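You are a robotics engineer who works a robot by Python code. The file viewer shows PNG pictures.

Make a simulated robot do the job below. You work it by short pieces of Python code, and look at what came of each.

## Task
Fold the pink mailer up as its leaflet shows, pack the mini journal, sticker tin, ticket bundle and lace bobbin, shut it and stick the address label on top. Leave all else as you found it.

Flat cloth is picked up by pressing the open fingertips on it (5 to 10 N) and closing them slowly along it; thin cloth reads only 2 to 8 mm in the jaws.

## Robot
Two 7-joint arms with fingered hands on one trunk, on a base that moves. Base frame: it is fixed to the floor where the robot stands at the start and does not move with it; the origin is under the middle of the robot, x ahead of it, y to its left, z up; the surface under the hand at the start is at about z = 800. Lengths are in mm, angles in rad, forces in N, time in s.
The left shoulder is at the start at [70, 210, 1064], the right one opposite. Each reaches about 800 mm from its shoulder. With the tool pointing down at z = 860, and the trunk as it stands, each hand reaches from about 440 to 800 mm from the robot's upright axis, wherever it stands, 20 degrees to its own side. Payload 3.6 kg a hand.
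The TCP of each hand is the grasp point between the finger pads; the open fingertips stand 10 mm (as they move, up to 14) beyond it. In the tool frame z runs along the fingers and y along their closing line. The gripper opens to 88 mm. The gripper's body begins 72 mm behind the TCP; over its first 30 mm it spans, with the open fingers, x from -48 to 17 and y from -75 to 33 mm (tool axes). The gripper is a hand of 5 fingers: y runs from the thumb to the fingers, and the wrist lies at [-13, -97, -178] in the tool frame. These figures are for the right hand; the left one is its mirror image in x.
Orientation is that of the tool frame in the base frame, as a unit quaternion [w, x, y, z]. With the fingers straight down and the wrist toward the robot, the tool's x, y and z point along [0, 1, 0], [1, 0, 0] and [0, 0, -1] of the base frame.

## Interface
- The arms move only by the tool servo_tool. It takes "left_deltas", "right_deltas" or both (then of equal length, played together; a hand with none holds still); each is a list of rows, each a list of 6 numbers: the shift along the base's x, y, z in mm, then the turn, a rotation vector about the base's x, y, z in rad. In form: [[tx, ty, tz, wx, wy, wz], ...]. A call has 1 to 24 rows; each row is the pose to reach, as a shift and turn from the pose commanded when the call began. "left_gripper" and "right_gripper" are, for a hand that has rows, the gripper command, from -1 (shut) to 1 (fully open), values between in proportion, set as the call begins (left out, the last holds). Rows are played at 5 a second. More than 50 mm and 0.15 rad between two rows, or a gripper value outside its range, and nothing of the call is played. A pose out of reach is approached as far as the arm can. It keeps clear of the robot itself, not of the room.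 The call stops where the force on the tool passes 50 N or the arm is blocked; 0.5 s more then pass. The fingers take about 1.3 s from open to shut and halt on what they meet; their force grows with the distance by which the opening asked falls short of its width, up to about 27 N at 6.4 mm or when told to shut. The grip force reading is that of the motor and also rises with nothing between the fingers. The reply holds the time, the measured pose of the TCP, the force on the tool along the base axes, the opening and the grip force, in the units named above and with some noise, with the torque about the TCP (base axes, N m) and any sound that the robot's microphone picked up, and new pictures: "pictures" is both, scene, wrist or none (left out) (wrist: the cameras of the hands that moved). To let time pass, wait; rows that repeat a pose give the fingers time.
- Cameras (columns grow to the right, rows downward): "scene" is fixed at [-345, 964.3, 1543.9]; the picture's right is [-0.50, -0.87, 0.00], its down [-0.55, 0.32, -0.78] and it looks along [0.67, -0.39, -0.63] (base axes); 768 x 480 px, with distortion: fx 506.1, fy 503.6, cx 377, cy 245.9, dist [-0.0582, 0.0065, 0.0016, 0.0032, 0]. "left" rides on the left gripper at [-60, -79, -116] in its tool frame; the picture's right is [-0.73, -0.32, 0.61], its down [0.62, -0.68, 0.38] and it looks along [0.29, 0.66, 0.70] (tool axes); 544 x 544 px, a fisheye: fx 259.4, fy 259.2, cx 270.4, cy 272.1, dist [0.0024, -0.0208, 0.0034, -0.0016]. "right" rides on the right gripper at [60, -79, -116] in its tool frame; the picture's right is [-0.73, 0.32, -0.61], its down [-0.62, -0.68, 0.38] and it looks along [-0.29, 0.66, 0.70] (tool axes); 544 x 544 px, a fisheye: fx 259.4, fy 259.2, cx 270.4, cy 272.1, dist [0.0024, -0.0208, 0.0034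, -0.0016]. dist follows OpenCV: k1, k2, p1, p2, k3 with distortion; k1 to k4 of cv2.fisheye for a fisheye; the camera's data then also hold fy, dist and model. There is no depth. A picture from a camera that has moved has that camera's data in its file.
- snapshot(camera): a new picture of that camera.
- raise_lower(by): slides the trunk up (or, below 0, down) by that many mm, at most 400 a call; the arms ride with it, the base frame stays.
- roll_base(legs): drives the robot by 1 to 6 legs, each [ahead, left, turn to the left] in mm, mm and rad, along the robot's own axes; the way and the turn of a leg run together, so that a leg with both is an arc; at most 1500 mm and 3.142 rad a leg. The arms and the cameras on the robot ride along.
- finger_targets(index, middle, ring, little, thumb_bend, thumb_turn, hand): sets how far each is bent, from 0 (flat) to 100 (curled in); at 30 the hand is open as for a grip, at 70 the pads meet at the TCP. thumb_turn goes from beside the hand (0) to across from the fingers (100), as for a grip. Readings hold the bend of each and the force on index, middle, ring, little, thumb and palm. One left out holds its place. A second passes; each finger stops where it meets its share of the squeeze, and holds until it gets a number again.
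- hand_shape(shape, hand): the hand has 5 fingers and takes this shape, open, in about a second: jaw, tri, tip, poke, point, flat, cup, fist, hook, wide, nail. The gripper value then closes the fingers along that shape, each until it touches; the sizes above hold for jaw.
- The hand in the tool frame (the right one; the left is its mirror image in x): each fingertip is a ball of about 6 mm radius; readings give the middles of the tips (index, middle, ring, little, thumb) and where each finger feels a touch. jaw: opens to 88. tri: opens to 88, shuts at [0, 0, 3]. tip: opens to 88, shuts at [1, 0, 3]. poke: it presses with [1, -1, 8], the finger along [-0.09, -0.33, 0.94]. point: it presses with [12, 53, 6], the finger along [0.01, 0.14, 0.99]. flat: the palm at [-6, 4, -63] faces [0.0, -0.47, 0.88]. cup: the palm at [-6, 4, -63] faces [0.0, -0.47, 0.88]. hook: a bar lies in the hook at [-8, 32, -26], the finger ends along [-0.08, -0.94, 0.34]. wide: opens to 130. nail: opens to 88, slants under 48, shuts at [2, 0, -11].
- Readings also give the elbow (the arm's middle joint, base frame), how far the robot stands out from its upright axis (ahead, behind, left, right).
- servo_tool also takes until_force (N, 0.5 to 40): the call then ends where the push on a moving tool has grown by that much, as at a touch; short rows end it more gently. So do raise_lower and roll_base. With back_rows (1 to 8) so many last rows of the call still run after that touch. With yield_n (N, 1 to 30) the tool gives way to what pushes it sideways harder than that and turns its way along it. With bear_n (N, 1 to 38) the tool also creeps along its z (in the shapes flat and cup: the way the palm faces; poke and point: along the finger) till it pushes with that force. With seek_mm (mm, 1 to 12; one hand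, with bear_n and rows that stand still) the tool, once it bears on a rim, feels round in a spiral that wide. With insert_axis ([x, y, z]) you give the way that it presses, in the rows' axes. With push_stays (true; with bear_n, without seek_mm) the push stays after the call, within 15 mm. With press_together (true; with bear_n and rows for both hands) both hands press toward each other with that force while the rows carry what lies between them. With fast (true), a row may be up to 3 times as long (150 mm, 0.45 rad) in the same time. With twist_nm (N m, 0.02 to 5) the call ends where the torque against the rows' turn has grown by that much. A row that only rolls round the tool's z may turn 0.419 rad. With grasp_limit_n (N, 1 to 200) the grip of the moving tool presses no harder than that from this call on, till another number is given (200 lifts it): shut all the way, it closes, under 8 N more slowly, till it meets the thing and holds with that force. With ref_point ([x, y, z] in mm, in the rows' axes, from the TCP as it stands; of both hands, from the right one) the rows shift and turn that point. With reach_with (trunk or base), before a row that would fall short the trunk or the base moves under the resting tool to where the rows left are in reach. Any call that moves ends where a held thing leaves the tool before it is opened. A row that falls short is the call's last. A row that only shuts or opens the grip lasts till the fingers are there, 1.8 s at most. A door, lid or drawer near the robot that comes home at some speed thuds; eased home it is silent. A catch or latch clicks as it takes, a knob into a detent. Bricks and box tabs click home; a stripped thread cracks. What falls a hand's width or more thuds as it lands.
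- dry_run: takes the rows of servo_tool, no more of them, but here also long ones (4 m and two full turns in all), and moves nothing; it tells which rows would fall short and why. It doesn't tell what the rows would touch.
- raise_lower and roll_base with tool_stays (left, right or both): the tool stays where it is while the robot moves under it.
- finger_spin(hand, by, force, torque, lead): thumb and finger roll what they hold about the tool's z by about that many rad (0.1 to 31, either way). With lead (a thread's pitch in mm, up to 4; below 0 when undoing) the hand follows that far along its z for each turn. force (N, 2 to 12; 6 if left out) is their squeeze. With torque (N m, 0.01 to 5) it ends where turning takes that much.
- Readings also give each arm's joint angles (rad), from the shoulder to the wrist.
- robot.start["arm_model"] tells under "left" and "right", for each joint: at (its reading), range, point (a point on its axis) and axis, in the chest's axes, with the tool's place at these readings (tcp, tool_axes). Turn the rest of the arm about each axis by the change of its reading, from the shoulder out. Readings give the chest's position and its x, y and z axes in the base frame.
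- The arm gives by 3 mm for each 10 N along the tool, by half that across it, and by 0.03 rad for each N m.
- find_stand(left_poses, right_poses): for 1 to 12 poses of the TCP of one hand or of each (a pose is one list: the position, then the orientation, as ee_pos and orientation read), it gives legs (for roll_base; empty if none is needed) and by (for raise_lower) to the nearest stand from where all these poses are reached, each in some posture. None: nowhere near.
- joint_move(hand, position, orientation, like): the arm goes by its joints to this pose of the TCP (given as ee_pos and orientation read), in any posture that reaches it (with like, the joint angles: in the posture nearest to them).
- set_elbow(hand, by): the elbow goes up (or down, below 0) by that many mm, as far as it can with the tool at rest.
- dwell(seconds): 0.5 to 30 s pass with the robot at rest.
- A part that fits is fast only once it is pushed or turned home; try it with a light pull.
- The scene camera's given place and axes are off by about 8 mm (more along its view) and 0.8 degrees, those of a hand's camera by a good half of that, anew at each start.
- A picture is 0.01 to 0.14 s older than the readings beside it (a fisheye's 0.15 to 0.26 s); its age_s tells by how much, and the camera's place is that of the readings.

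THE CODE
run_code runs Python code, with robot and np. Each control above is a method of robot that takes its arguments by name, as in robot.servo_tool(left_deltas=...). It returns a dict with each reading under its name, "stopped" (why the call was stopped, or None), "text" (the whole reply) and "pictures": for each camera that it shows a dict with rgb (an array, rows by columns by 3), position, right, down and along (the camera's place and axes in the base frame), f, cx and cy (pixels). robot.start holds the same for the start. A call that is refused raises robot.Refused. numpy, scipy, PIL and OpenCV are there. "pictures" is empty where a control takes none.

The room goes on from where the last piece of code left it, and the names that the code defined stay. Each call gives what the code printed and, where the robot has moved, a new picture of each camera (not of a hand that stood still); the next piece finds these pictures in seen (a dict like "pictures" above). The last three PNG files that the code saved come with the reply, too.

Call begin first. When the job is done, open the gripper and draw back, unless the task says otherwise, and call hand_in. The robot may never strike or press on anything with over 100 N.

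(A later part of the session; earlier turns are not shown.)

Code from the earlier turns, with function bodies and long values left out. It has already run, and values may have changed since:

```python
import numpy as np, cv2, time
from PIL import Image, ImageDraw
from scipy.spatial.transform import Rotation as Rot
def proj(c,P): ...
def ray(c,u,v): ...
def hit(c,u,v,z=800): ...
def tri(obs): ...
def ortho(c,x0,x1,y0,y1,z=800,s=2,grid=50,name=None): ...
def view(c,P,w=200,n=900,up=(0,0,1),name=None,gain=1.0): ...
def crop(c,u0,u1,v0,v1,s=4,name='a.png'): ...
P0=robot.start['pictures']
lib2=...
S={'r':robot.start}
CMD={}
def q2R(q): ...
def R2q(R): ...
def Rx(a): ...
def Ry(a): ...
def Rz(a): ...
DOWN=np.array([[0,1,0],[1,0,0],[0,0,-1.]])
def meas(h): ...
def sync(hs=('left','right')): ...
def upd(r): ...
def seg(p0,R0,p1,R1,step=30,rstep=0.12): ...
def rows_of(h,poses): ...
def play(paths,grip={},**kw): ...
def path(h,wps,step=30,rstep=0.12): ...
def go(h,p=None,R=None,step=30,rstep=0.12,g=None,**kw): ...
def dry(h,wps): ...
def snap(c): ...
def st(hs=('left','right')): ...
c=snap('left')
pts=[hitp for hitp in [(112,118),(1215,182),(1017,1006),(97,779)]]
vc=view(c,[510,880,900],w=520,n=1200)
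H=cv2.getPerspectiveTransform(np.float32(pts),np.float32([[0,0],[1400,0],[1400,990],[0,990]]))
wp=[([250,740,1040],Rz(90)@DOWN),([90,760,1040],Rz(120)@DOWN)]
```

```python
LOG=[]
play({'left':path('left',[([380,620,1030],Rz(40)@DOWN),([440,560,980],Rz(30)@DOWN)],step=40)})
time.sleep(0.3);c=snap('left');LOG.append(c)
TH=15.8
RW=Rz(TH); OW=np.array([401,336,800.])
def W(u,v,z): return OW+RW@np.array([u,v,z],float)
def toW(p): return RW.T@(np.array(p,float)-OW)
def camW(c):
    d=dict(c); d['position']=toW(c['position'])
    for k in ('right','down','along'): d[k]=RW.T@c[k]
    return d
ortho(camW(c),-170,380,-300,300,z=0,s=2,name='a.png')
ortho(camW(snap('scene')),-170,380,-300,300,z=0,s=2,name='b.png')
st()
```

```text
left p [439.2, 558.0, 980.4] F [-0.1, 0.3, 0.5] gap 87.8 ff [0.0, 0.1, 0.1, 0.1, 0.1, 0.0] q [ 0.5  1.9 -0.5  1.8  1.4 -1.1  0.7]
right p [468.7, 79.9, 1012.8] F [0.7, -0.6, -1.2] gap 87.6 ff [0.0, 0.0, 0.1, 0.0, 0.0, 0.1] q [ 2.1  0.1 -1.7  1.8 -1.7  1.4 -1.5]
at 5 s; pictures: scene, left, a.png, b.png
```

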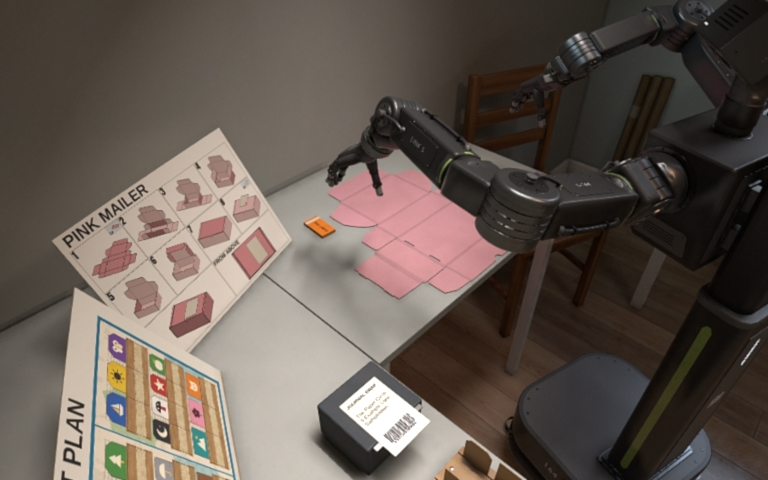

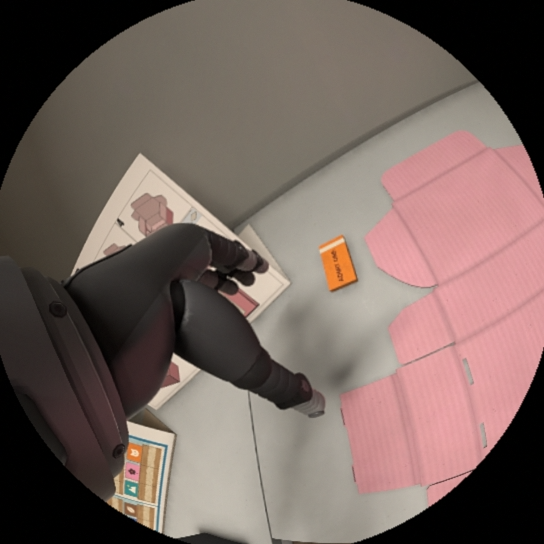

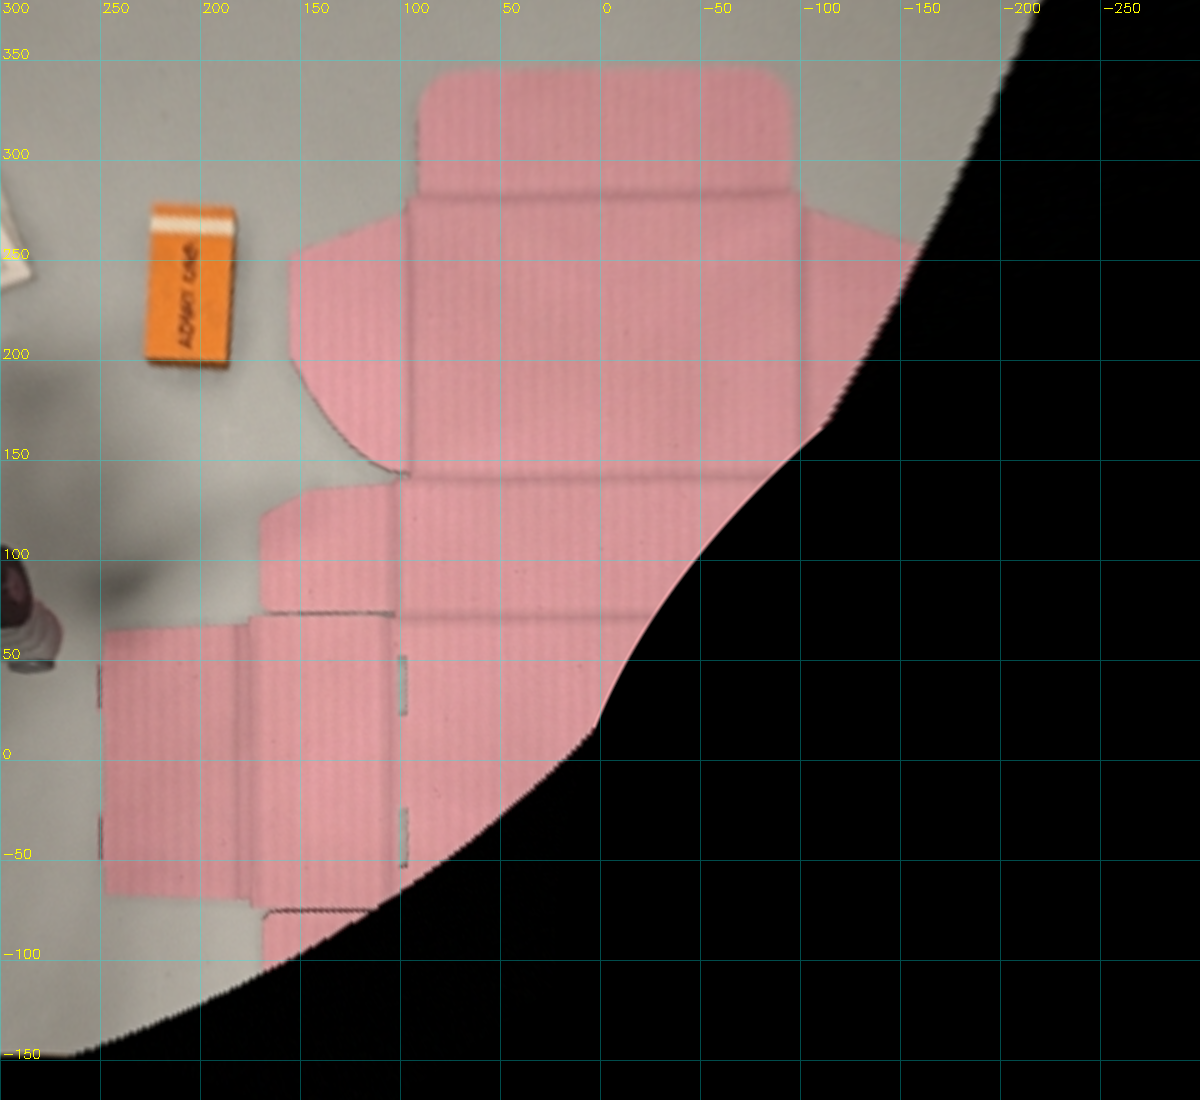

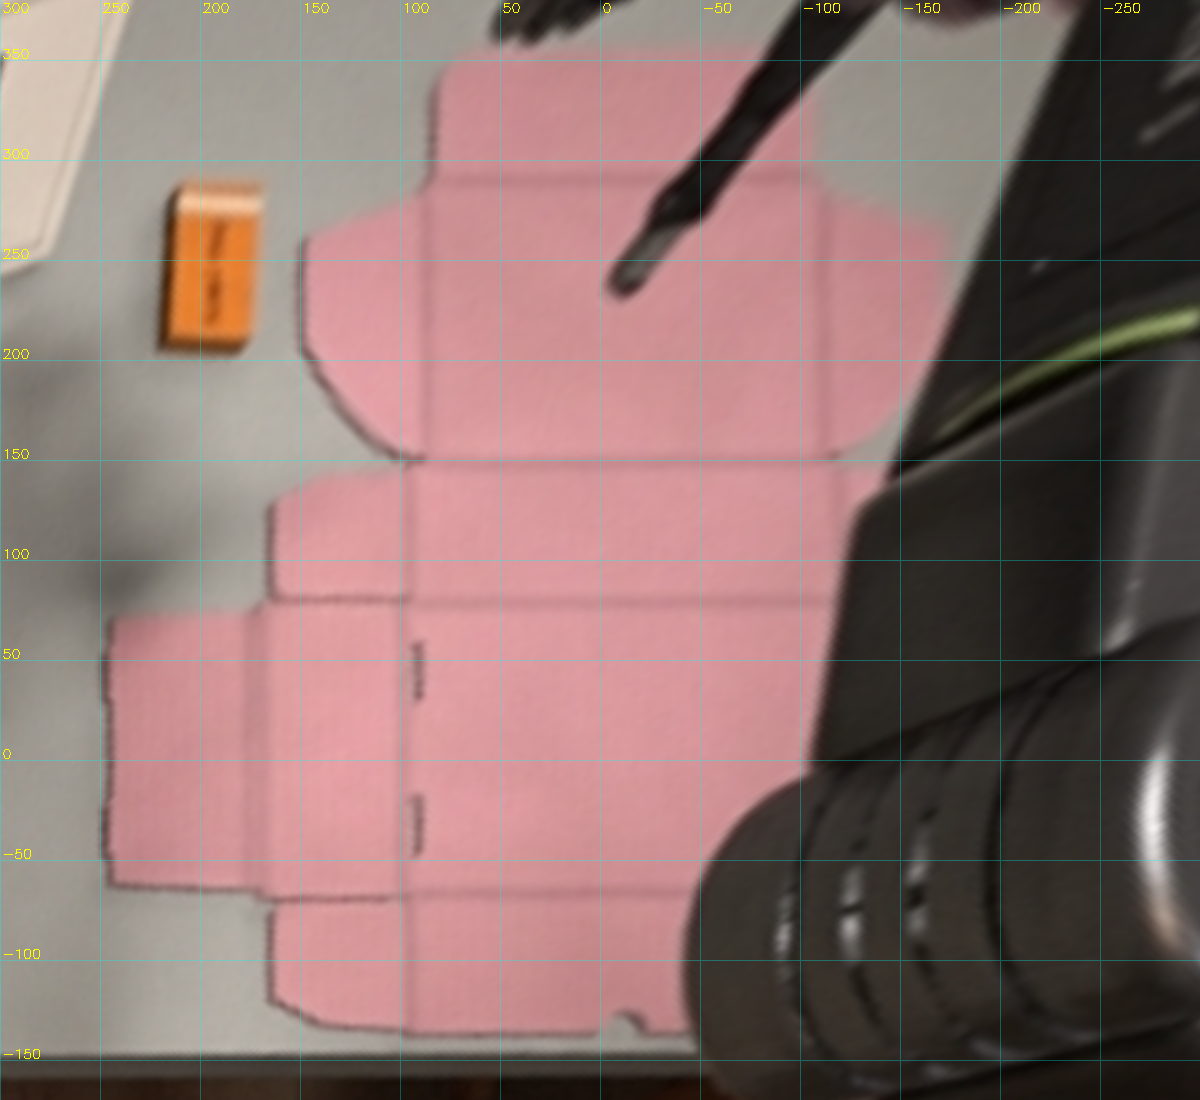

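```python
wl=[([500,230,1010],Rz(-10)@DOWN)]; wr=[([500,-200,1010],Rz(10)@DOWN)]
print(dry('left',wl)); print(dry('right',wr))
play({'left':path('left',wl,step=40),'right':path('right',wr,step=40)})
st()
r=upd(robot.roll_base(legs=[[-110,0,0],[0,0,np.radians(TH)]])); sync(); print(r['stopped'],r['robot x, y, heading'])
```

```text
every row is in reach
left fingertips at the last pose, as now bent (base frame): [[546.0, 216.0, 1010.0], [549.0, 229.0, 1009.0], [552.0, 243.0, 1012.0], [552.0, 256.0, 1028.0], [449.0, 238.0, 1010.0]]
every row is in reach
right fingertips at the last pose, as now bent (base frame): [[545.0, -188.0, 1008.0], [548.0, -202.0, 1007.0], [550.0, -216.0, 1010.0], [551.0, -229.0, 1026.0], [448.0, -210.0, 1009.0]]
left p [499.7, 229.1, 1012.6] F [0.1, 0.5, 0.1] gap 87.8 ff [0.1, 0.0, 0.1, 0.1, 0.0, 0.0] q [-0.4  2.3  0.6  2.   1.7 -0.8  0.8]
right p [498.7, -201.4, 1009.9] F [-0.2, -0.6, -0.6] gap 87.6 ff [0.0, 0.0, 0.0, 0.1, 0.0, 0.0] q [ 2.3  1.  -2.   2.1 -1.6  1.1 -2.2]
None [-109.6, 0.0, 0.276]
at 11 s; pictures: scene, right, left
```

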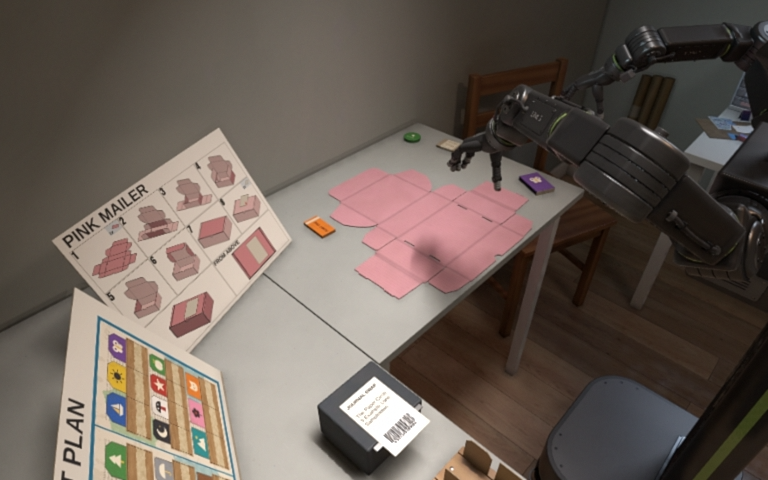

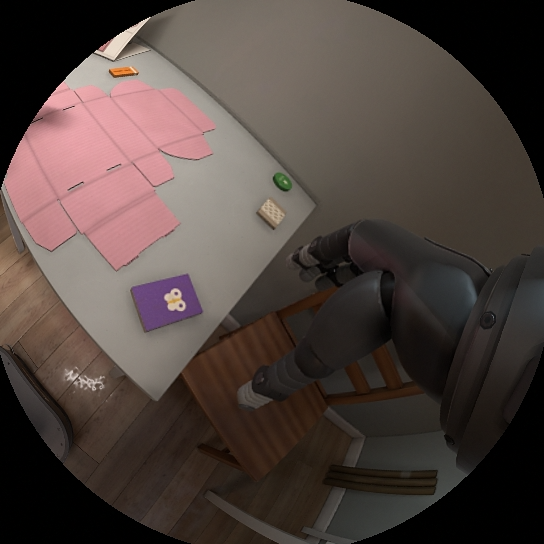

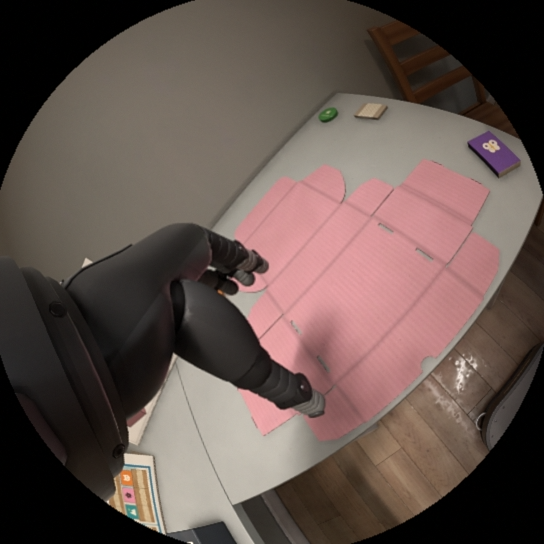

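```python
LOG=[('left',P0['left']),('right',P0['right']),('left',LOG[0]),('left',seen['left']),('right',seen['right'])]
SC0=seen['scene']
print(toW([-109.6,0,800]))
r=upd(robot.roll_base(legs=[[0,184,0]])); sync(); print(r['stopped'],r['robot x, y, heading']); print(r['text'])
```

```text
[-582.8 -184.3    0. ]
None [-161.7, 181.5, 0.279]
time_s: 12.3
left_ee_pos: [255.3, 539.3, 1011.0]
left_orientation: [0.001, 0.67, 0.743, 0.0]
left_force: [0.2, 0.8, 0.8]
left_torque: [-0.06, 0.01, 0.01]
left_finger_gap: 87.8
left_finger_force: 0.1
left_shape: jaw
left_bend: [30.0, 30.0, 30.0, 30.0, 30.0, 97.0]
left_finger forces: [0.0, 0.0, 0.0, 0.1, 0.1, 0.1]
left_fingertips: [[-5.4, 49.4, 1.6], [8.2, 50.4, 3.3], [22.9, 49.5, 0.2], [35.2, 47.9, -16.1], [0.0, -49.7, 1.4]]
left_joint angles: [-0.407, 2.281, 0.557, 2.054, 1.696, -0.81, 0.812]
left_elbow: [-109.7, 643.7, 1248.6]
right_ee_pos: [372.0, 125.3, 1010.5]
right_orientation: [0.001, 0.529, 0.848, -0.002]
right_force: [-0.1, 1.0, 0.7]
right_torque: [-0.04, 0.0, 0.0]
right_finger_gap: 87.8
right_finger_force: 0.2
right_shape: jaw
right_bend: [30.0, 30.0, 30.0, 30.0, 30.0, 97.0]
right_finger forces: [0.1, 0.0, 0.0, 0.1, 0.0, 0.1]
right_fingertips: [[4.2, 49.5, 2.3], [-8.8, 50.1, 3.0], [-23.0, 50.6, -0.6], [-36.0, 48.0, -16.2], [-0.6, -50.1, 1.1]]
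right_joint angles: [2.325, 1.011, -2.046, 2.068, -1.644, 1.117, -2.241]
right_elbow: [169.7, -200.5, 1181.9]
trunk travel left (down, up): [-600.0, 340.0]
robot x, y, heading: [-161.7, 181.5, 0.279]
stands out: [564.0, 267.0, 519.0, 523.0]
chest position: [-160.3, 185.4, 1064.9]
chest axes: [[0.9621, 0.2728, -0.0023], [-0.2728, 0.9621, -0.0058], [0.0006, 0.0062, 1.0]]
at 12 s; pictures: scene, right, left
```

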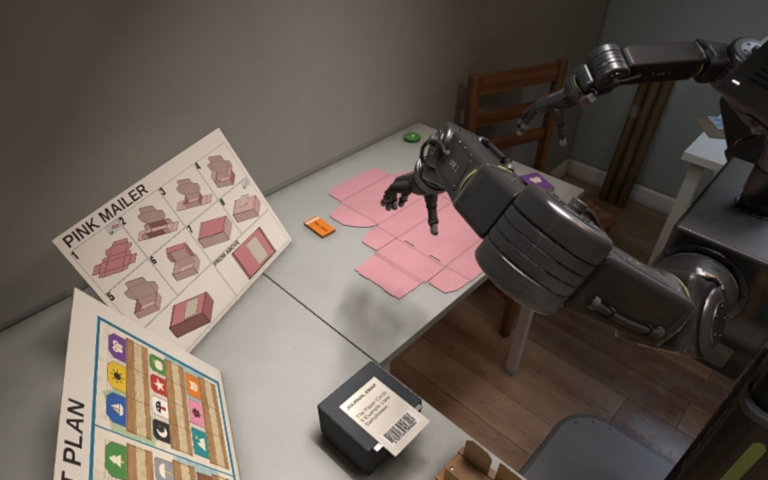

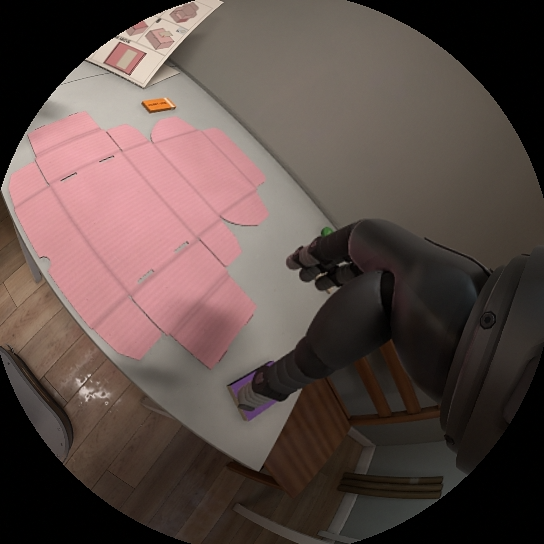

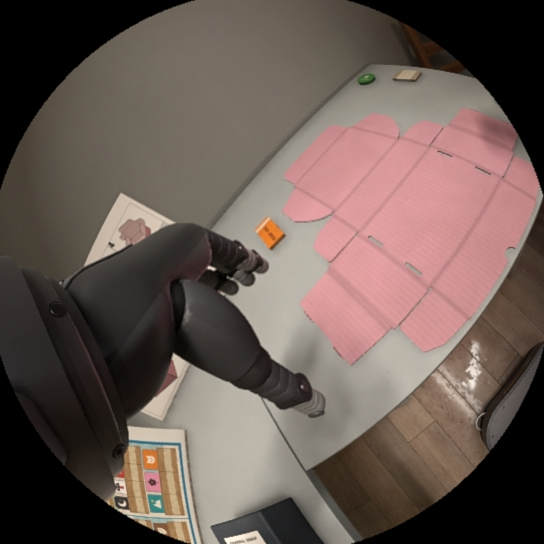

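```python
lib3=r'''
def meas(h): 
    r=S['r']; return toW(r[h+'_ee_pos']), RW.T@q2R(r[h+'_orientation'])
def rows_of(h,poses):
    p0,R0=CMD[h]
    return [[float(a) for a in list(RW@(p-p0))+list(RW@Rot.from_matrix(R@R0.T).as_rotvec())] for p,R in poses]
CAL={k:np.zeros(6) for k in ('left','right','scene')}
def fix(c,name,x=None):
    x=CAL[name] if x is None else x
    d=dict(c); M=np.stack([c['right'],c['down'],c['along']],1)
    U,_,Vt=np.linalg.svd(M); M=U@Vt
    d['position']=c['position']+M@x[:3]; M2=M@Rot.from_rotvec(x[3:]*0.01).as_matrix()
    d['right'],d['down'],d['along']=M2[:,0],M2[:,1],M2[:,2]
    return d
def raw(c): return camW(robot.snapshot(camera=c)['pictures'][c])
def snap(c): return fix(raw(c),c)
def sn(c): return fix(camW(seen[c]),c)
def F(h): return RW.T@np.array(S['r'][h+'_force'])
def tips(h):
    p,R=meas(h); return p+np.array(S['r'][h+'_fingertips'])@R.T
def st(hs=('left','right')):
    r=S['r']
    if isinstance(hs,str): hs=(hs,)
    for h in hs:
        print(h,'p',meas(h)[0],'F',F(h),'gap',r[h+'_finger_gap'],'ff',r[h+'_finger forces'],'q',[round(a,2) for a in r[h+'_joint angles']],'elb',toW(r[h+'_elbow']).round())
    for k in r:
        if 'sound' in k or 'heard' in k: print(k,r[k])
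def ori(yaw=0,pitch=0,roll=0):
    # pitch>0 : fingers tilt forward (away from wrist); roll>0 : fingers tilt to the left
    return Rz(yaw)@Rx(roll)@Ry(-pitch)@DOWN
'''
open('lib3.py','w').write(lib3); exec(lib3); sync()
LOGW=[(n,camW(c)) for n,c in LOG]+[('left',camW(seen['left'])),('right',camW(seen['right'])),('scene',camW(SC0))]
st()
seq=[(([0,210,130],ori(-20)),([0,-210,130],ori(20))),
     (([100,160,120],ori(-50)),([100,-160,120],ori(50))),
     (([50,140,100],ori(0,-15)),([50,-140,100],ori(0,-15))),
     (([120,130,170],ori(10,-20)),([120,-130,170],ori(-10,-20)))]
for a,b in seq:
    print(dry('left',[a]).split('\n')[0],dry('right',[b]).split('\n')[0])
```

```text
left p [-84.8 235.3 211. ] F [0.4 0.7 0.8] gap 87.8 ff [0.0, 0.0, 0.0, 0.1, 0.1, 0.1] q [-0.41, 2.28, 0.56, 2.05, 1.7, -0.81, 0.81] elb [-408.  435.  449.]
right p [ -85.3 -194.8  210.5] F [0.2 1.  0.7] gap 87.8 ff [0.1, 0.0, 0.0, 0.1, 0.0, 0.1] q [2.33, 1.01, -2.05, 2.07, -1.64, 1.12, -2.24] elb [-369. -453.  382.]
every row is in reach every row is in reach
left hand would fall short: row 1 (row 1: joint 1, 2 at its end (1 is at the shoulder); short by 38.0 mm and 0.122 rad; another posture of the arm reaches the last pose; with reach_with the robot looks for a place from which the rows are in reach) right hand would fall short: row 1 (row 1: joint 7 at its end (1 is at the shoulder); short by 83.0 mm and 0.279 rad; another posture of the arm reaches the last pose; with reach_with the robot looks for a place from which the rows are in reach)
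left hand would fall short: row 1 (row 1: joint 1, 2 at its end (1 is at the shoulder); short by 43.0 mm and 0.07 rad; another posture of the arm reaches the last pose; with reach_with the robot looks for a place from which the rows are in reach) every row is in reach
left hand would fall short: row 1 (row 1: joint 1, 2 at its end (1 is at the shoulder); short by 98.0 mm and 0.192 rad; no clear posture reaches the last pose from here; it does with the base 100.0 mm ahead and 0.0 to the left; it does with the tool turned by [0.227, -0.471, 0.0] rad about the base axes; with reach_with the robot looks for a place from which the rows are in reach) right hand would fall short: row 1 (row 1: joint 6 at its end (1 is at the shoulder); short by 11.0 mm and 0.017 rad; no clear posture reaches the last pose from here; it does with the base 100.0 mm ahead and 0.0 to the left; it does with the tool turned by [0.384, -0.332, -0.122] rad about the base axes; with reach_with the robot looks for a place from which the rows are in reach)
at 12 s; pictures: scene
```

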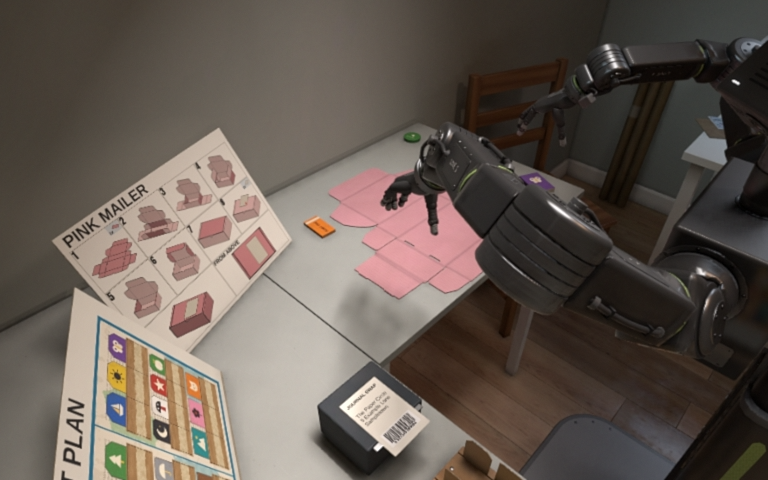

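```python
lib4=r'''
AM=robot.start['arm_model']
def _rod(a,t):
    K=np.array([[0,-a[2],a[1]],[a[2],0,-a[0]],[-a[1],a[0],0]]); return np.eye(3)+np.sin(t)*K+(1-np.cos(t))*K@K
ARM={}
for h in ('left','right'):
    m=AM[h]; ax=np.array(m['axis'],float); ax/=np.linalg.norm(ax,axis=1)[:,None]
    T=np.array(m['tool_axes'],float).T; U,_,Vt=np.linalg.svd(T)
    ARM[h]=dict(at=np.array(m['at']),lo=np.array(m['range'])[:,0],hi=np.array(m['range'])[:,1],pt=np.array(m['point'],float),ax=ax,tcp=np.array(m['tcp'],float),R=U@Vt)
def chest():
    r=S['r']; return toW(r['chest position']), RW.T@np.array(r['chest axes']).T
def fk(h,q,ch=None):
    m=ARM[h]; t,R=chest() if ch is None else ch
    pts=[];axs=[]
    for i in range(7):
        pts.append(R@m['pt'][i]+t); axs.append(R@m['ax'][i])
        Q=_rod(m['ax'][i],q[i]-m['at'][i]); t=t+R@(m['pt'][i]-Q@m['pt'][i]); R=R@Q
    return R@m['tcp']+t,R@m['R'],np.array(pts),np.array(axs)
def ik(h,p,R,q0,ch=None,it=80,center=0.05):
    m=ARM[h]; q=np.array(q0,float); mid=(m['lo']+m['hi'])/2; rg=(m['hi']-m['lo'])/2
    for k in range(it):
        pp,RR,pts,axs=fk(h,q,ch)
        e=np.r_[(np.array(p)-pp)/300,Rot.from_matrix(R@RR.T).as_rotvec()]
        J=np.r_[(np.cross(axs,pp-pts)/300).T,axs.T]
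        Ji=J.T@np.linalg.inv(J@J.T+1e-4*np.eye(6))
        x=(q-mid)/rg
        dq=Ji@e+(np.eye(7)-Ji@J)@(-center*6*x**5/rg)*(k<it-8)
        dq*=min(1,0.3/(np.abs(dq).max()+1e-9))
        q=np.clip(q+dq,m['lo'],m['hi'])
    pp,RR,pts,axs=fk(h,q,ch)
    err=np.linalg.norm(np.array(p)-pp)+300*np.linalg.norm(Rot.from_matrix(R@RR.T).as_rotvec())
    return q,err,np.minimum(q-m['lo'],m['hi']-q).min(),pts
def iks(h,p,R,ch=None,n=25,seed=0):
    rng=np.random.default_rng(seed); m=ARM[h]; out=[]
    for i in range(n):
        q,e,mg,pts=ik(h,p,R,m['lo']+(m['hi']-m['lo'])*(0.15+0.7*rng.random(7)),ch)
        if e<2 and not any(np.abs(q-o[0]).max()<0.4 for o in out): out.append((q,mg,pts))
    return sorted(out,key=lambda o:-o[1])
def qnow(h): return np.array(S['r'][h+'_joint angles'])
def jmove(h,p,R,like=None):
    kw={} if like is None else dict(like=[float(a) for a in like])
    r=upd(robot.joint_move(hand=h,position=[float(a) for a in W(*p)],orientation=R2q(RW@R),**kw)); sync([h])
    if r['stopped']: print('STOP',r['stopped'])
    return r
'''
open('lib4.py','w').write(lib4); exec(lib4)
for h in ('left','right'):
    print(fk(h,qnow(h))[0],meas(h)[0])
    print('zero',fk(h,np.zeros(7),(np.zeros(3),np.eye(3)))[:3])
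ch=chest(); print(ch)
for dz in (0,120):
  for h,sg in (('left',1),('right',-1)):
    for p,R in [([0,60*sg,20],ori(-30*sg)),([0,60*sg,20],ori(-60*sg,20)),([0,150*sg,20],ori(-90*sg,30))]:
        print(dz,h,p)
        for q,mg,pts in iks(h,p,R,(ch[0]+[0,0,dz],ch[1]),n=14): print('   ',[round(a,2) for a in q.tolist()],round(mg,2),pts[3].round())
```

```text
[-86.4 233.7 214.1] [-84.8 235.3 211. ]
zero (array([  40. ,  197.2, -797.9]), array([[ 0. ,  0.8, -0.6],
       [ 1. ,  0. ,  0. ],
       [ 0. , -0.6, -0.8]]), array([[  68. ,  140.5,    0.5],
       [  68. ,  208.4,    0.6],
       [  68.2,  208.6,  -91.4],
       [  97.7,  208.9, -306.2],
       [  68.8,  209.1, -399.5],
       [  69.2,  209.5, -597.5],
       [  69.3,  209.6, -652.4]]))
[ -87.  -197.2  212.9] [ -85.3 -194.8  210.5]
zero (array([  39.7, -198. , -798.5]), array([[-0. ,  0.8, -0.6],
       [ 1. ,  0. ,  0. ],
       [ 0. , -0.6, -0.8]]), array([[  68. , -144.2,    0. ],
       [  68. , -212.2,   -0.1],
       [  68.2, -212. ,  -92.2],
       [  97.6, -211.5, -306.8],
       [  68.7, -211.3, -400.1],
       [  69. , -211. , -598.2],
       [  69.1, -210.9, -653.2]]))
(array([-581.1,    7.9,  264.9]), array([[ 1., -0.,  0.],
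       [ 0.,  1.,  0.],
       [-0., -0.,  1.]]))
0 left [0, 60, 20]
    [1.58, 0.56, -1.8, 1.64, -2.02, 0.83, -2.38] 0.58 [-238.  356.  260.]
    [1.42, 0.58, -1.57, 1.64, 1.05, -0.96, 0.68] 0.45 [-243.  359.  223.]
0 left [0, 60, 20]
    [0.93, 0.63, -0.97, 1.58, 1.4, -0.79, -0.41] 0.62 [-294.  377.  119.]
    [1.74, 0.63, -2.18, 1.58, -0.35, 0.16, 1.98] 0.38 [-252.  377.  291.]
    [0.83, 0.56, -0.81, 1.58, -1.82, 0.9, 2.7] 0.3 [-300.  362.   95.]
    [1.82, 0.57, -2.31, 1.58, 0.28, 0.16, 1.42] 0.25 [-247.  365.  311.]
    [1.88, 0.52, -2.43, 1.58, -2.38, -0.2, -2.12] 0.14 [-244.  352.  328.]
0 left [0, 150, 20]
    [1.37, 0.67, -1.69, 0.99, -0.32, 1.17, 1.41] 0.25 [-261.  385.  209.]
    [1.12, 0.64, -1.14, 0.99, 2.36, -1.28, -1.53] 0.14 [-273.  378.  159.]
    [1.66, 0.55, -2.38, 0.99, -2.83, -1.16, -2.03] 0.03 [-241.  360.  267.]
0 right [0, -60, 20]
    [1.57, 0.6, -1.78, 1.65, -2.01, 0.83, -2.4] 0.59 [-243. -353.  260.]
    [1.4, 0.61, -1.55, 1.65, 1.05, -0.96, 0.65] 0.46 [-248. -356.  222.]
0 right [0, -60, 20]
    [0.91, 0.65, -0.95, 1.58, 1.44, -0.8, -0.45] 0.62 [-298. -372.  122.]
    [1.72, 0.66, -2.16, 1.58, -0.35, 0.18, 1.95] 0.4 [-256. -373.  290.]
    [0.83, 0.59, -0.81, 1.58, -1.78, 0.89, 2.67] 0.33 [-304. -359.  101.]
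    [1.8, 0.61, -2.29, 1.58, 0.19, 0.18, 1.48] 0.27 [-252. -362.  308.]
    [1.88, 0.54, -2.44, 1.58, -2.41, -0.22, -2.11] 0.13 [-247. -346.  329.]
0 right [0, -150, 20]
    [1.37, 0.68, -1.69, 0.97, -0.31, 1.19, 1.39] 0.22 [-263. -375.  211.]
    [1.12, 0.65, -1.14, 0.97, 2.38, -1.3, -1.56] 0.11 [-274. -369.  163.]
    [1.65, 0.57, -2.37, 0.97, -2.84, -1.19, -2.04] 0.02 [-242. -352.  266.]
120 left [0, 60, 20]
    [1.28, 0.5, -1.74, 1.47, -2.27, 0.72, -2.37] 0.6 [-244.  339.  297.]
    [0.99, 0.49, -1.3, 1.47, 0.76, -0.91, 0.52] 0.5 [-272.  335.  233.]
    [0.5, 0.05, -0.37, 1.47, -2.83, 1.27, 3.0] 0.0 [-343.  220.  127.]
120 left [0, 60, 20]
    [1.16, 0.62, -1.67, 1.35, -1.02, 0.28, 2.21] 0.8 [-270.  370.  274.]
    [0.7, 0.5, -0.88, 1.35, 1.43, -0.7, -0.76] 0.71 [-318.  342.  181.]
    [0.86, 0.58, -1.18, 1.35, -1.52, 0.53, 2.4] 0.6 [-300.  361.  215.]
    [0.6, 0.41, -0.68, 1.35, -1.84, 0.82, 2.35] 0.59 [-331.  321.  159.]
    [1.42, 0.54, -2.12, 1.35, 0.3, 0.18, 1.16] 0.44 [-243.  353.  327.]
    [1.49, 0.5, -2.26, 1.35, -2.41, -0.22, -2.33] 0.31 [-235.  343.  343.]
120 left [0, 150, 20]
    [1.13, 0.41, -1.66, 0.46, -0.29, 1.34, 1.15] 0.08 [-248.  310.  257.]
    [1.27, 0.35, -2.33, 0.46, -2.78, -1.34, -2.14] 0.07 [-237.  301.  277.]
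    [1.0, 0.38, -1.06, 0.46, 2.28, -1.41, -1.88] 0.0 [-257.  306.  237.]
120 right [0, -60, 20]
    [1.26, 0.53, -1.72, 1.48, -2.26, 0.71, -2.4] 0.6 [-248. -335.  297.]
    [0.97, 0.51, -1.28, 1.48, 0.77, -0.9, 0.49] 0.51 [-276. -331.  235.]
    [0.49, 0.08, -0.37, 1.48, -2.79, 1.27, 3.0] 0.0 [-344. -219.  129.]
120 right [0, -60, 20]
    [1.12, 0.64, -1.61, 1.34, -1.03, 0.31, 2.17] 0.83 [-276. -364.  270.]
    [0.69, 0.51, -0.87, 1.34, 1.46, -0.7, -0.79] 0.71 [-321. -336.  184.]
    [0.87, 0.6, -1.19, 1.34, -1.45, 0.52, 2.35] 0.65 [-302. -356.  221.]
    [0.6, 0.43, -0.68, 1.34, -1.8, 0.82, 2.32] 0.59 [-333. -316.  163.]
    [1.41, 0.57, -2.1, 1.34, 0.23, 0.2, 1.2] 0.47 [-247. -348.  327.]
    [1.49, 0.52, -2.26, 1.34, -2.42, -0.24, -2.32] 0.3 [-237. -336.  346.]
120 right [0, -150, 20]
    [1.13, 0.38, -1.65, 0.38, -0.28, 1.4, 1.13] 0.02 [-247. -292.  257.]
    [1.24, 0.34, -2.32, 0.38, -2.78, -1.4, -2.14] 0.01 [-239. -285.  270.]
at 12 s; pictures: none, as the robot has not moved
```

```python
upd(robot.raise_lower(by=50)); sync()
QN=np.array([1.2,0.55,-1.4,1.7,1.05,-0.95,0.5])
for h,sg in (('left',1),('right',-1)):
    p=[-20,170*sg,200];R=ori(-30*sg,15)
    q,e,mg,pts=ik(h,p,R,QN); print(h,[round(a,2) for a in q.tolist()],e,mg,pts[3])
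    try:
        jmove(h,p,R,q)
    except robot.Refused as ex: print('refused',ex)
st()
```

```text
left [1.51, 1.04, -1.39, 1.96, 1.19, -0.87, 0.52] 3.0639911855152793e-13 0.5394813849336502 [-333.3  462.3  308.3]
right [1.48, 1.05, -1.38, 1.96, 1.17, -0.87, 0.51] 3.2180310185517666e-13 0.5454001251555649 [-334.7 -461.2  309.9]
left p [-19.3 170.3 201.2] F [-0.3  0.3 -0.6] gap 87.8 ff [0.0, 0.0, 0.0, 0.0, 0.0, 0.0] q [1.49, 1.04, -1.36, 1.97, 1.18, -0.89, 0.52] elb [-337.  465.  309.]
right p [ -19.8 -170.   199.3] F [ 0.8 -0.1  0.2] gap 87.9 ff [0.0, 0.1, 0.0, 0.1, 0.1, 0.0] q [1.54, 1.06, -1.44, 1.97, 1.2, -0.84, 0.52] elb [-341. -460.  316.]
at 21 s; pictures: scene, right, left
```

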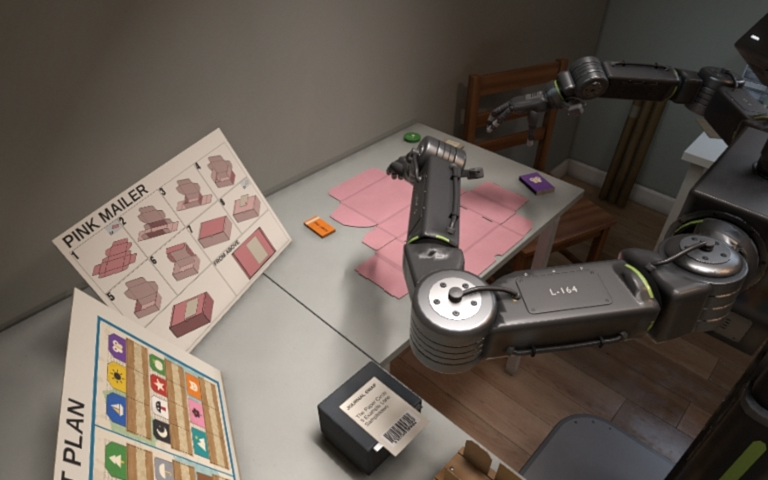

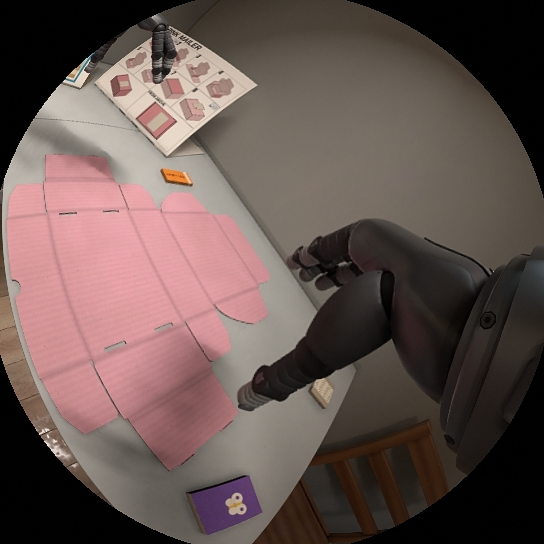

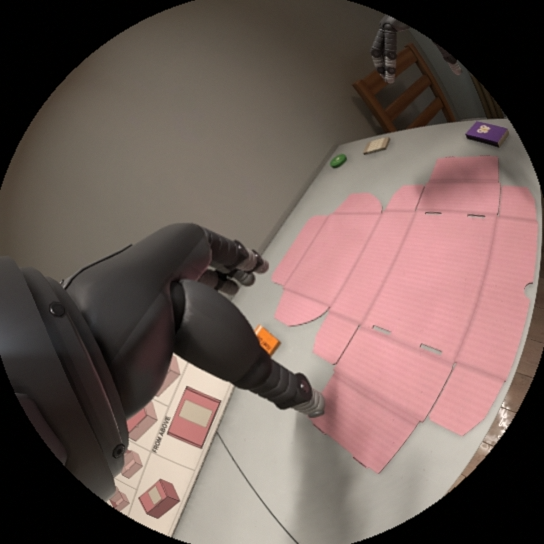

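```python
LOGW=[('left',camW(seen['left'])),('right',camW(seen['right']))]+LOGW[3:]
seq=[(([0,210,110],ori(-20)),([0,-210,110],ori(20))),
     (([100,160,110],ori(-55)),([100,-160,110],ori(55))),
     (([0,130,60],ori(-10,0)),([0,-130,60],ori(10,0))),
     (([-50,130,130],ori(0,-10,15)),([-50,-130,130],ori(0,-10,-15)))]
for a,b in seq:
    d1,d2=dry('left',[a]).split('\n')[0],dry('right',[b]).split('\n')[0]
    print(d1,d2)
    if d1.startswith('every') and d2.startswith('every'):
        play({'left':path('left',[a]),'right':path('right',[b])})
        upd(robot.dwell(seconds=0.5))
        LOGW+=[('left',raw('left')),('right',raw('right'))]
        st()
ims=[ortho(c,-170,380,-300,300,z=0,s=0.6,grid=100) for n,c in LOGW]
while len(ims)%4: ims.append(ims[0]*0)
Image.fromarray(np.vstack([np.hstack(ims[i:i+4]) for i in range(0,len(ims),4)])).save('a.png')
```

```text
every row is in reach every row is in reach
left p [ -1.4 210.5 109.4] F [ 0.8 -0.5 -0.2] gap 87.8 ff [0.0, 0.0, 0.1, 0.0, 0.1, 0.0] q [1.4, 0.95, -1.45, 1.77, 1.15, -0.99, 0.55] elb [-315.  446.  291.]
right p [   0.3 -208.8  111.7] F [ 0.2 -0.3  0.5] gap 87.9 ff [0.0, 0.0, 0.1, 0.1, 0.0, 0.1] q [1.45, 0.96, -1.51, 1.76, 1.17, -0.97, 0.56] elb [-314. -446.  302.]
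every row is in reach every row is in reach
left p [100.1 160.9 108.2] F [-0.3  0.3 -0.3] gap 87.8 ff [0.1, 0.0, 0.0, 0.0, 0.0, 0.1] q [1.4, 0.48, -1.3, 0.89, 1.71, -1.08, -0.67] elb [-231.  329.  281.]
right p [ 100.1 -158.5  110.7] F [ 0.7 -0.1  0.2] gap 87.9 ff [0.0, 0.0, 0.1, 0.0, 0.0, 0.1] q [1.42, 0.48, -1.34, 0.87, 1.75, -1.07, -0.68] elb [-232. -328.  287.]
every row is in reach every row is in reach
left p [ -1.  129.7  60.6] F [-1.2 -0.5  0.5] gap 87.8 ff [0.1, 0.0, 0.0, 0.0, 0.0, 0.0] q [1.38, 0.72, -1.56, 1.76, 0.86, -1.09, 1.03] elb [-268.  394.  270.]
right p [  -0.2 -129.2   62. ] F [ 0.8 -0.4  0.8] gap 87.9 ff [0.0, 0.0, 0.0, 0.0, 0.0, 0.0] q [1.42, 0.73, -1.62, 1.76, 0.88, -1.06, 1.04] elb [-272. -391.  280.]
every row is in reach every row is in reach
left p [-50.9 131.4 130.1] F [-0.8 -0.8 -1.1] gap 87.8 ff [0.0, 0.1, 0.0, 0.0, 0.0, 0.0] q [1.85, 0.55, -1.92, 1.82, 1.22, -1.41, 1.26] elb [-244.  350.  384.]
right p [ -49.9 -128.5  132.3] F [-0.5 -0.2  0.1] gap 87.9 ff [0.1, 0.0, 0.1, 0.0, 0.1, 0.0] q [1.84, 0.56, -1.9, 1.83, 1.21, -1.42, 1.25] elb [-247. -348.  385.]
at 30 s; pictures: scene, right, left, a.png
```

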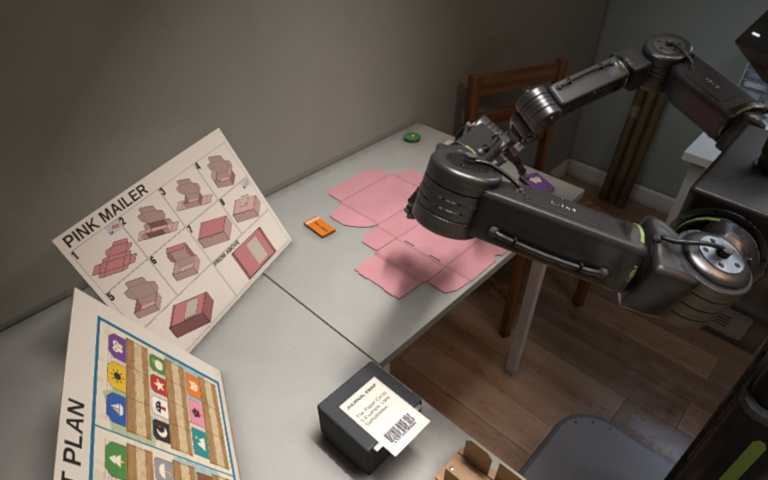

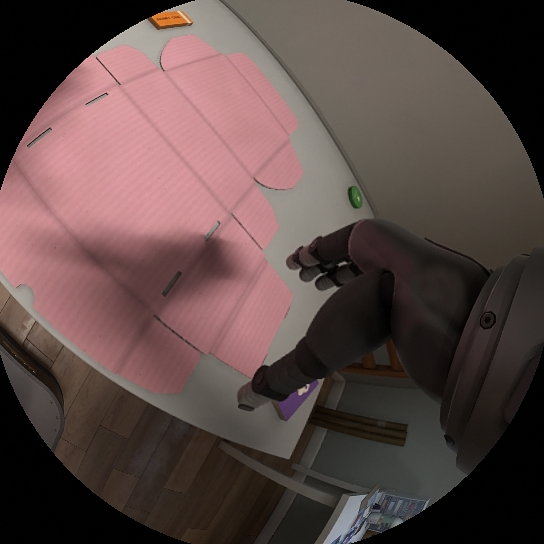

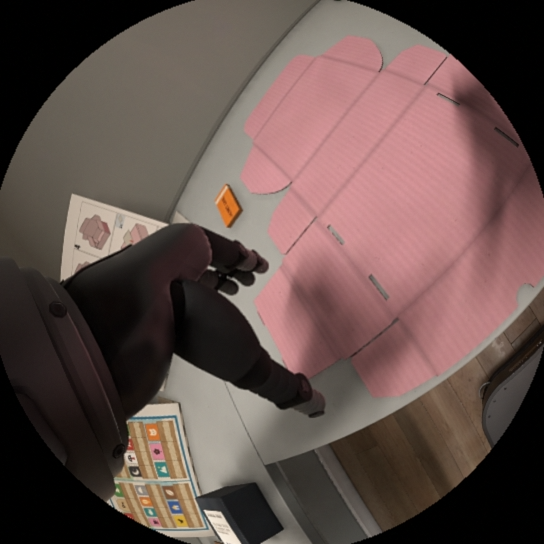

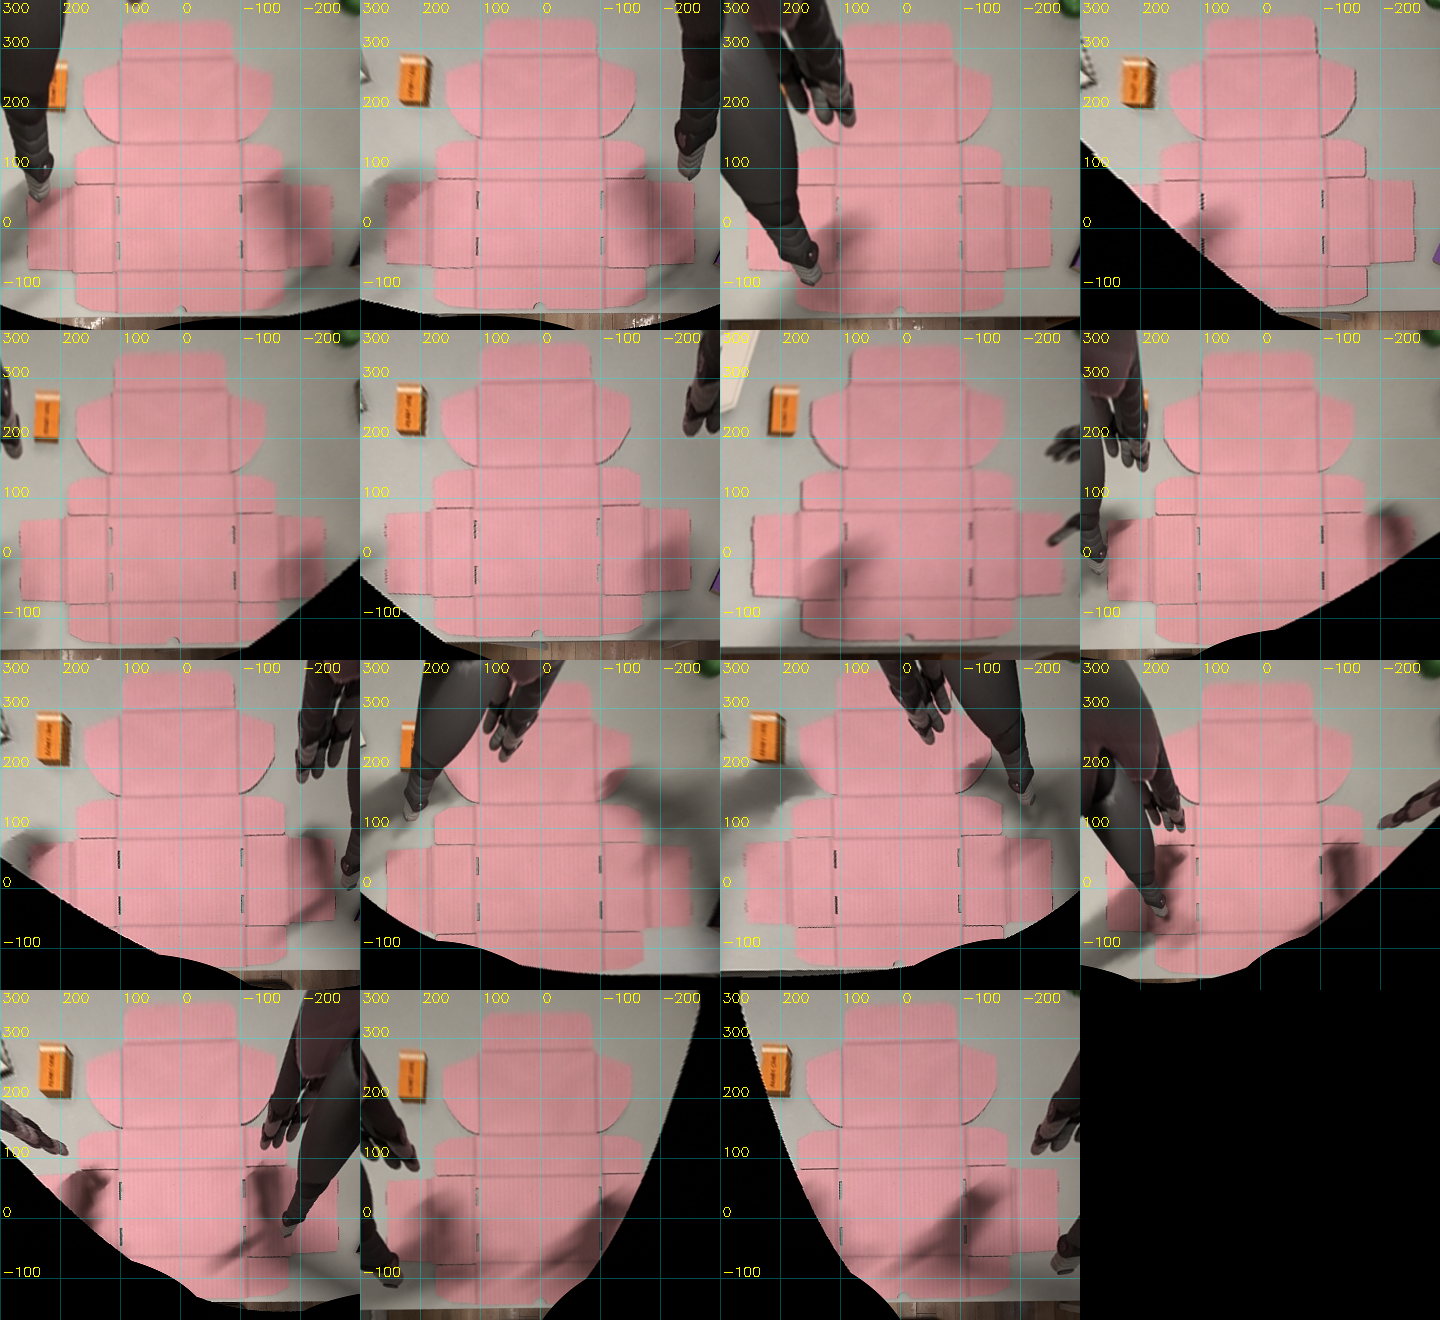

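```python
from scipy.optimize import least_squares
V=[LOGW[i] for i in [0,1,4,5,6,7,8,9,10,11,12,13,14]]
x0,x1,y0,y1,sc=-190,400,-320,320,2
def pinkm(c,z=0):
    im=ortho(c,x0,x1,y0,y1,z=z,s=sc,grid=0).astype(np.float32)
    return np.clip((im[...,0]-im[...,1])/(im[...,0]+5),0,0.3),im
ref=pinkm(V[11][1])[0]
feats=[(37,103),(-39,103),(37,-98),(-39,-98),(66,252),(-68,252),(68,-248),(-66,-248),(140,105),(140,-100),(282,97),(282,-92),(252,160),(252,-152),(72,178),(72,-172),(-75,175),(-75,-170),(-135,3),(340,90),(340,-85)]
def rc(u,v): return int(round((x1-u)*sc)),int(round((y1-v)*sc))
def match(zz):
    obs=[]
    ref=pinkm(fix(V[11][1],V[11][0]),zz)[0]
    for i,(n,c0) in enumerate(V):
        c=fix(c0,n); m,im=pinkm(c,zz)
        for j,(u,v) in enumerate(feats):
            r,cc=rc(u,v); w=36; sr=34
            T=ref[r-w:r+w,cc-w:cc+w]; I=m[r-w-sr:r+w+sr,cc-w-sr:cc+w+sr]
            res=cv2.matchTemplate(I,T,cv2.TM_CCOEFF_NORMED); _,mx,_,loc=cv2.minMaxLoc(res)
            du,dv=-(loc[1]-sr)/sc,-(loc[0]-sr)/sc
            r2,c2=rc(u+du,v+dv)
            if mx>0.8 and np.percentile(im[r2-w:r2+w,c2-w:c2+w,0],8)>70:
                obs.append((i,j,proj(c,[u+du,v+dv,zz])))
    return obs
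zz=0
for it in range(2):
    obs=match(zz)
    def unpack(x): return {'left':x[:6],'right':x[6:12],'scene':x[12:18]},x[18],x[19:].reshape(-1,2)
    def res(x):
        cal,z,P=unpack(x); cs=[fix(c,n,cal[n]) for n,c in V]
        out=[(proj(cs[i],[P[j,0],P[j,1],z])-uv) for i,j,uv in obs]
        pr=np.r_[x[:3]/4,x[3:6]/0.7,x[6:9]/4,x[9:12]/0.7,x[12:15]/8,x[15:18]/1.2,z/5,(P-np.array(feats)).ravel()/50]
        return np.r_[np.ravel(out)/0.7,pr]
    sol=least_squares(res,np.r_[CAL['left'],CAL['right'],CAL['scene'],zz,np.ravel(feats)].astype(float),loss='soft_l1')
    cal,zz,P=unpack(sol.x); CAL.update(cal)
    print(len(obs),np.median(np.abs(sol.fun[:2*len(obs)]))*0.7,cal,zz)
st_=np.stack([ortho(fix(c,n),-170,380,-300,300,z=zz,s=2.2,grid=0) for n,c in V if n!='scene'])
med=np.percentile(st_,65,axis=0).astype(np.uint8)
def addgrid(im,x0,x1,y0,y1,s,grid=50):
    ov=im.copy()
    for x in range(int(np.ceil(x0/grid)*grid),int(x1)+1,grid):
        r=int(round((x1-x)*s)); cv2.line(ov,(0,r),(im.shape[1],r),(0,255,255),1)
    for y in range(int(np.ceil(y0/grid)*grid),int(y1)+1,grid):
        r=int(round((y1-y)*s)); cv2.line(ov,(r,0),(r,im.shape[0]),(0,255,255),1)
    return cv2.addWeighted(ov,0.3,im,0.7,0)
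Image.fromarray(addgrid(med,-170,380,-300,300,2.2)).save('a.png')
```

```text
181 0.6551230718198724 {'left': array([-3.6, -0.4,  1.3,  0.2,  1. ,  0.3]), 'right': array([-10.1,  -0.1,  -4.8,  -0.5,   0.4,   0.2]), 'scene': array([-4.7,  1.3,  0.7, -0.6,  0.1, -0.3])} -1.2548770931420612
182 0.5979316464316752 {'left': array([-3.7, -0. ,  1.4,  0.4,  1.1,  0.2]), 'right': array([-10.8,   0. ,  -5.1,  -0.6,   0.5,   0.3]), 'scene': array([ 0.7,  0.2,  3.4, -0.7, -0.3, -0.3])} -0.9175456461545807
at 30 s; pictures: a.png
```

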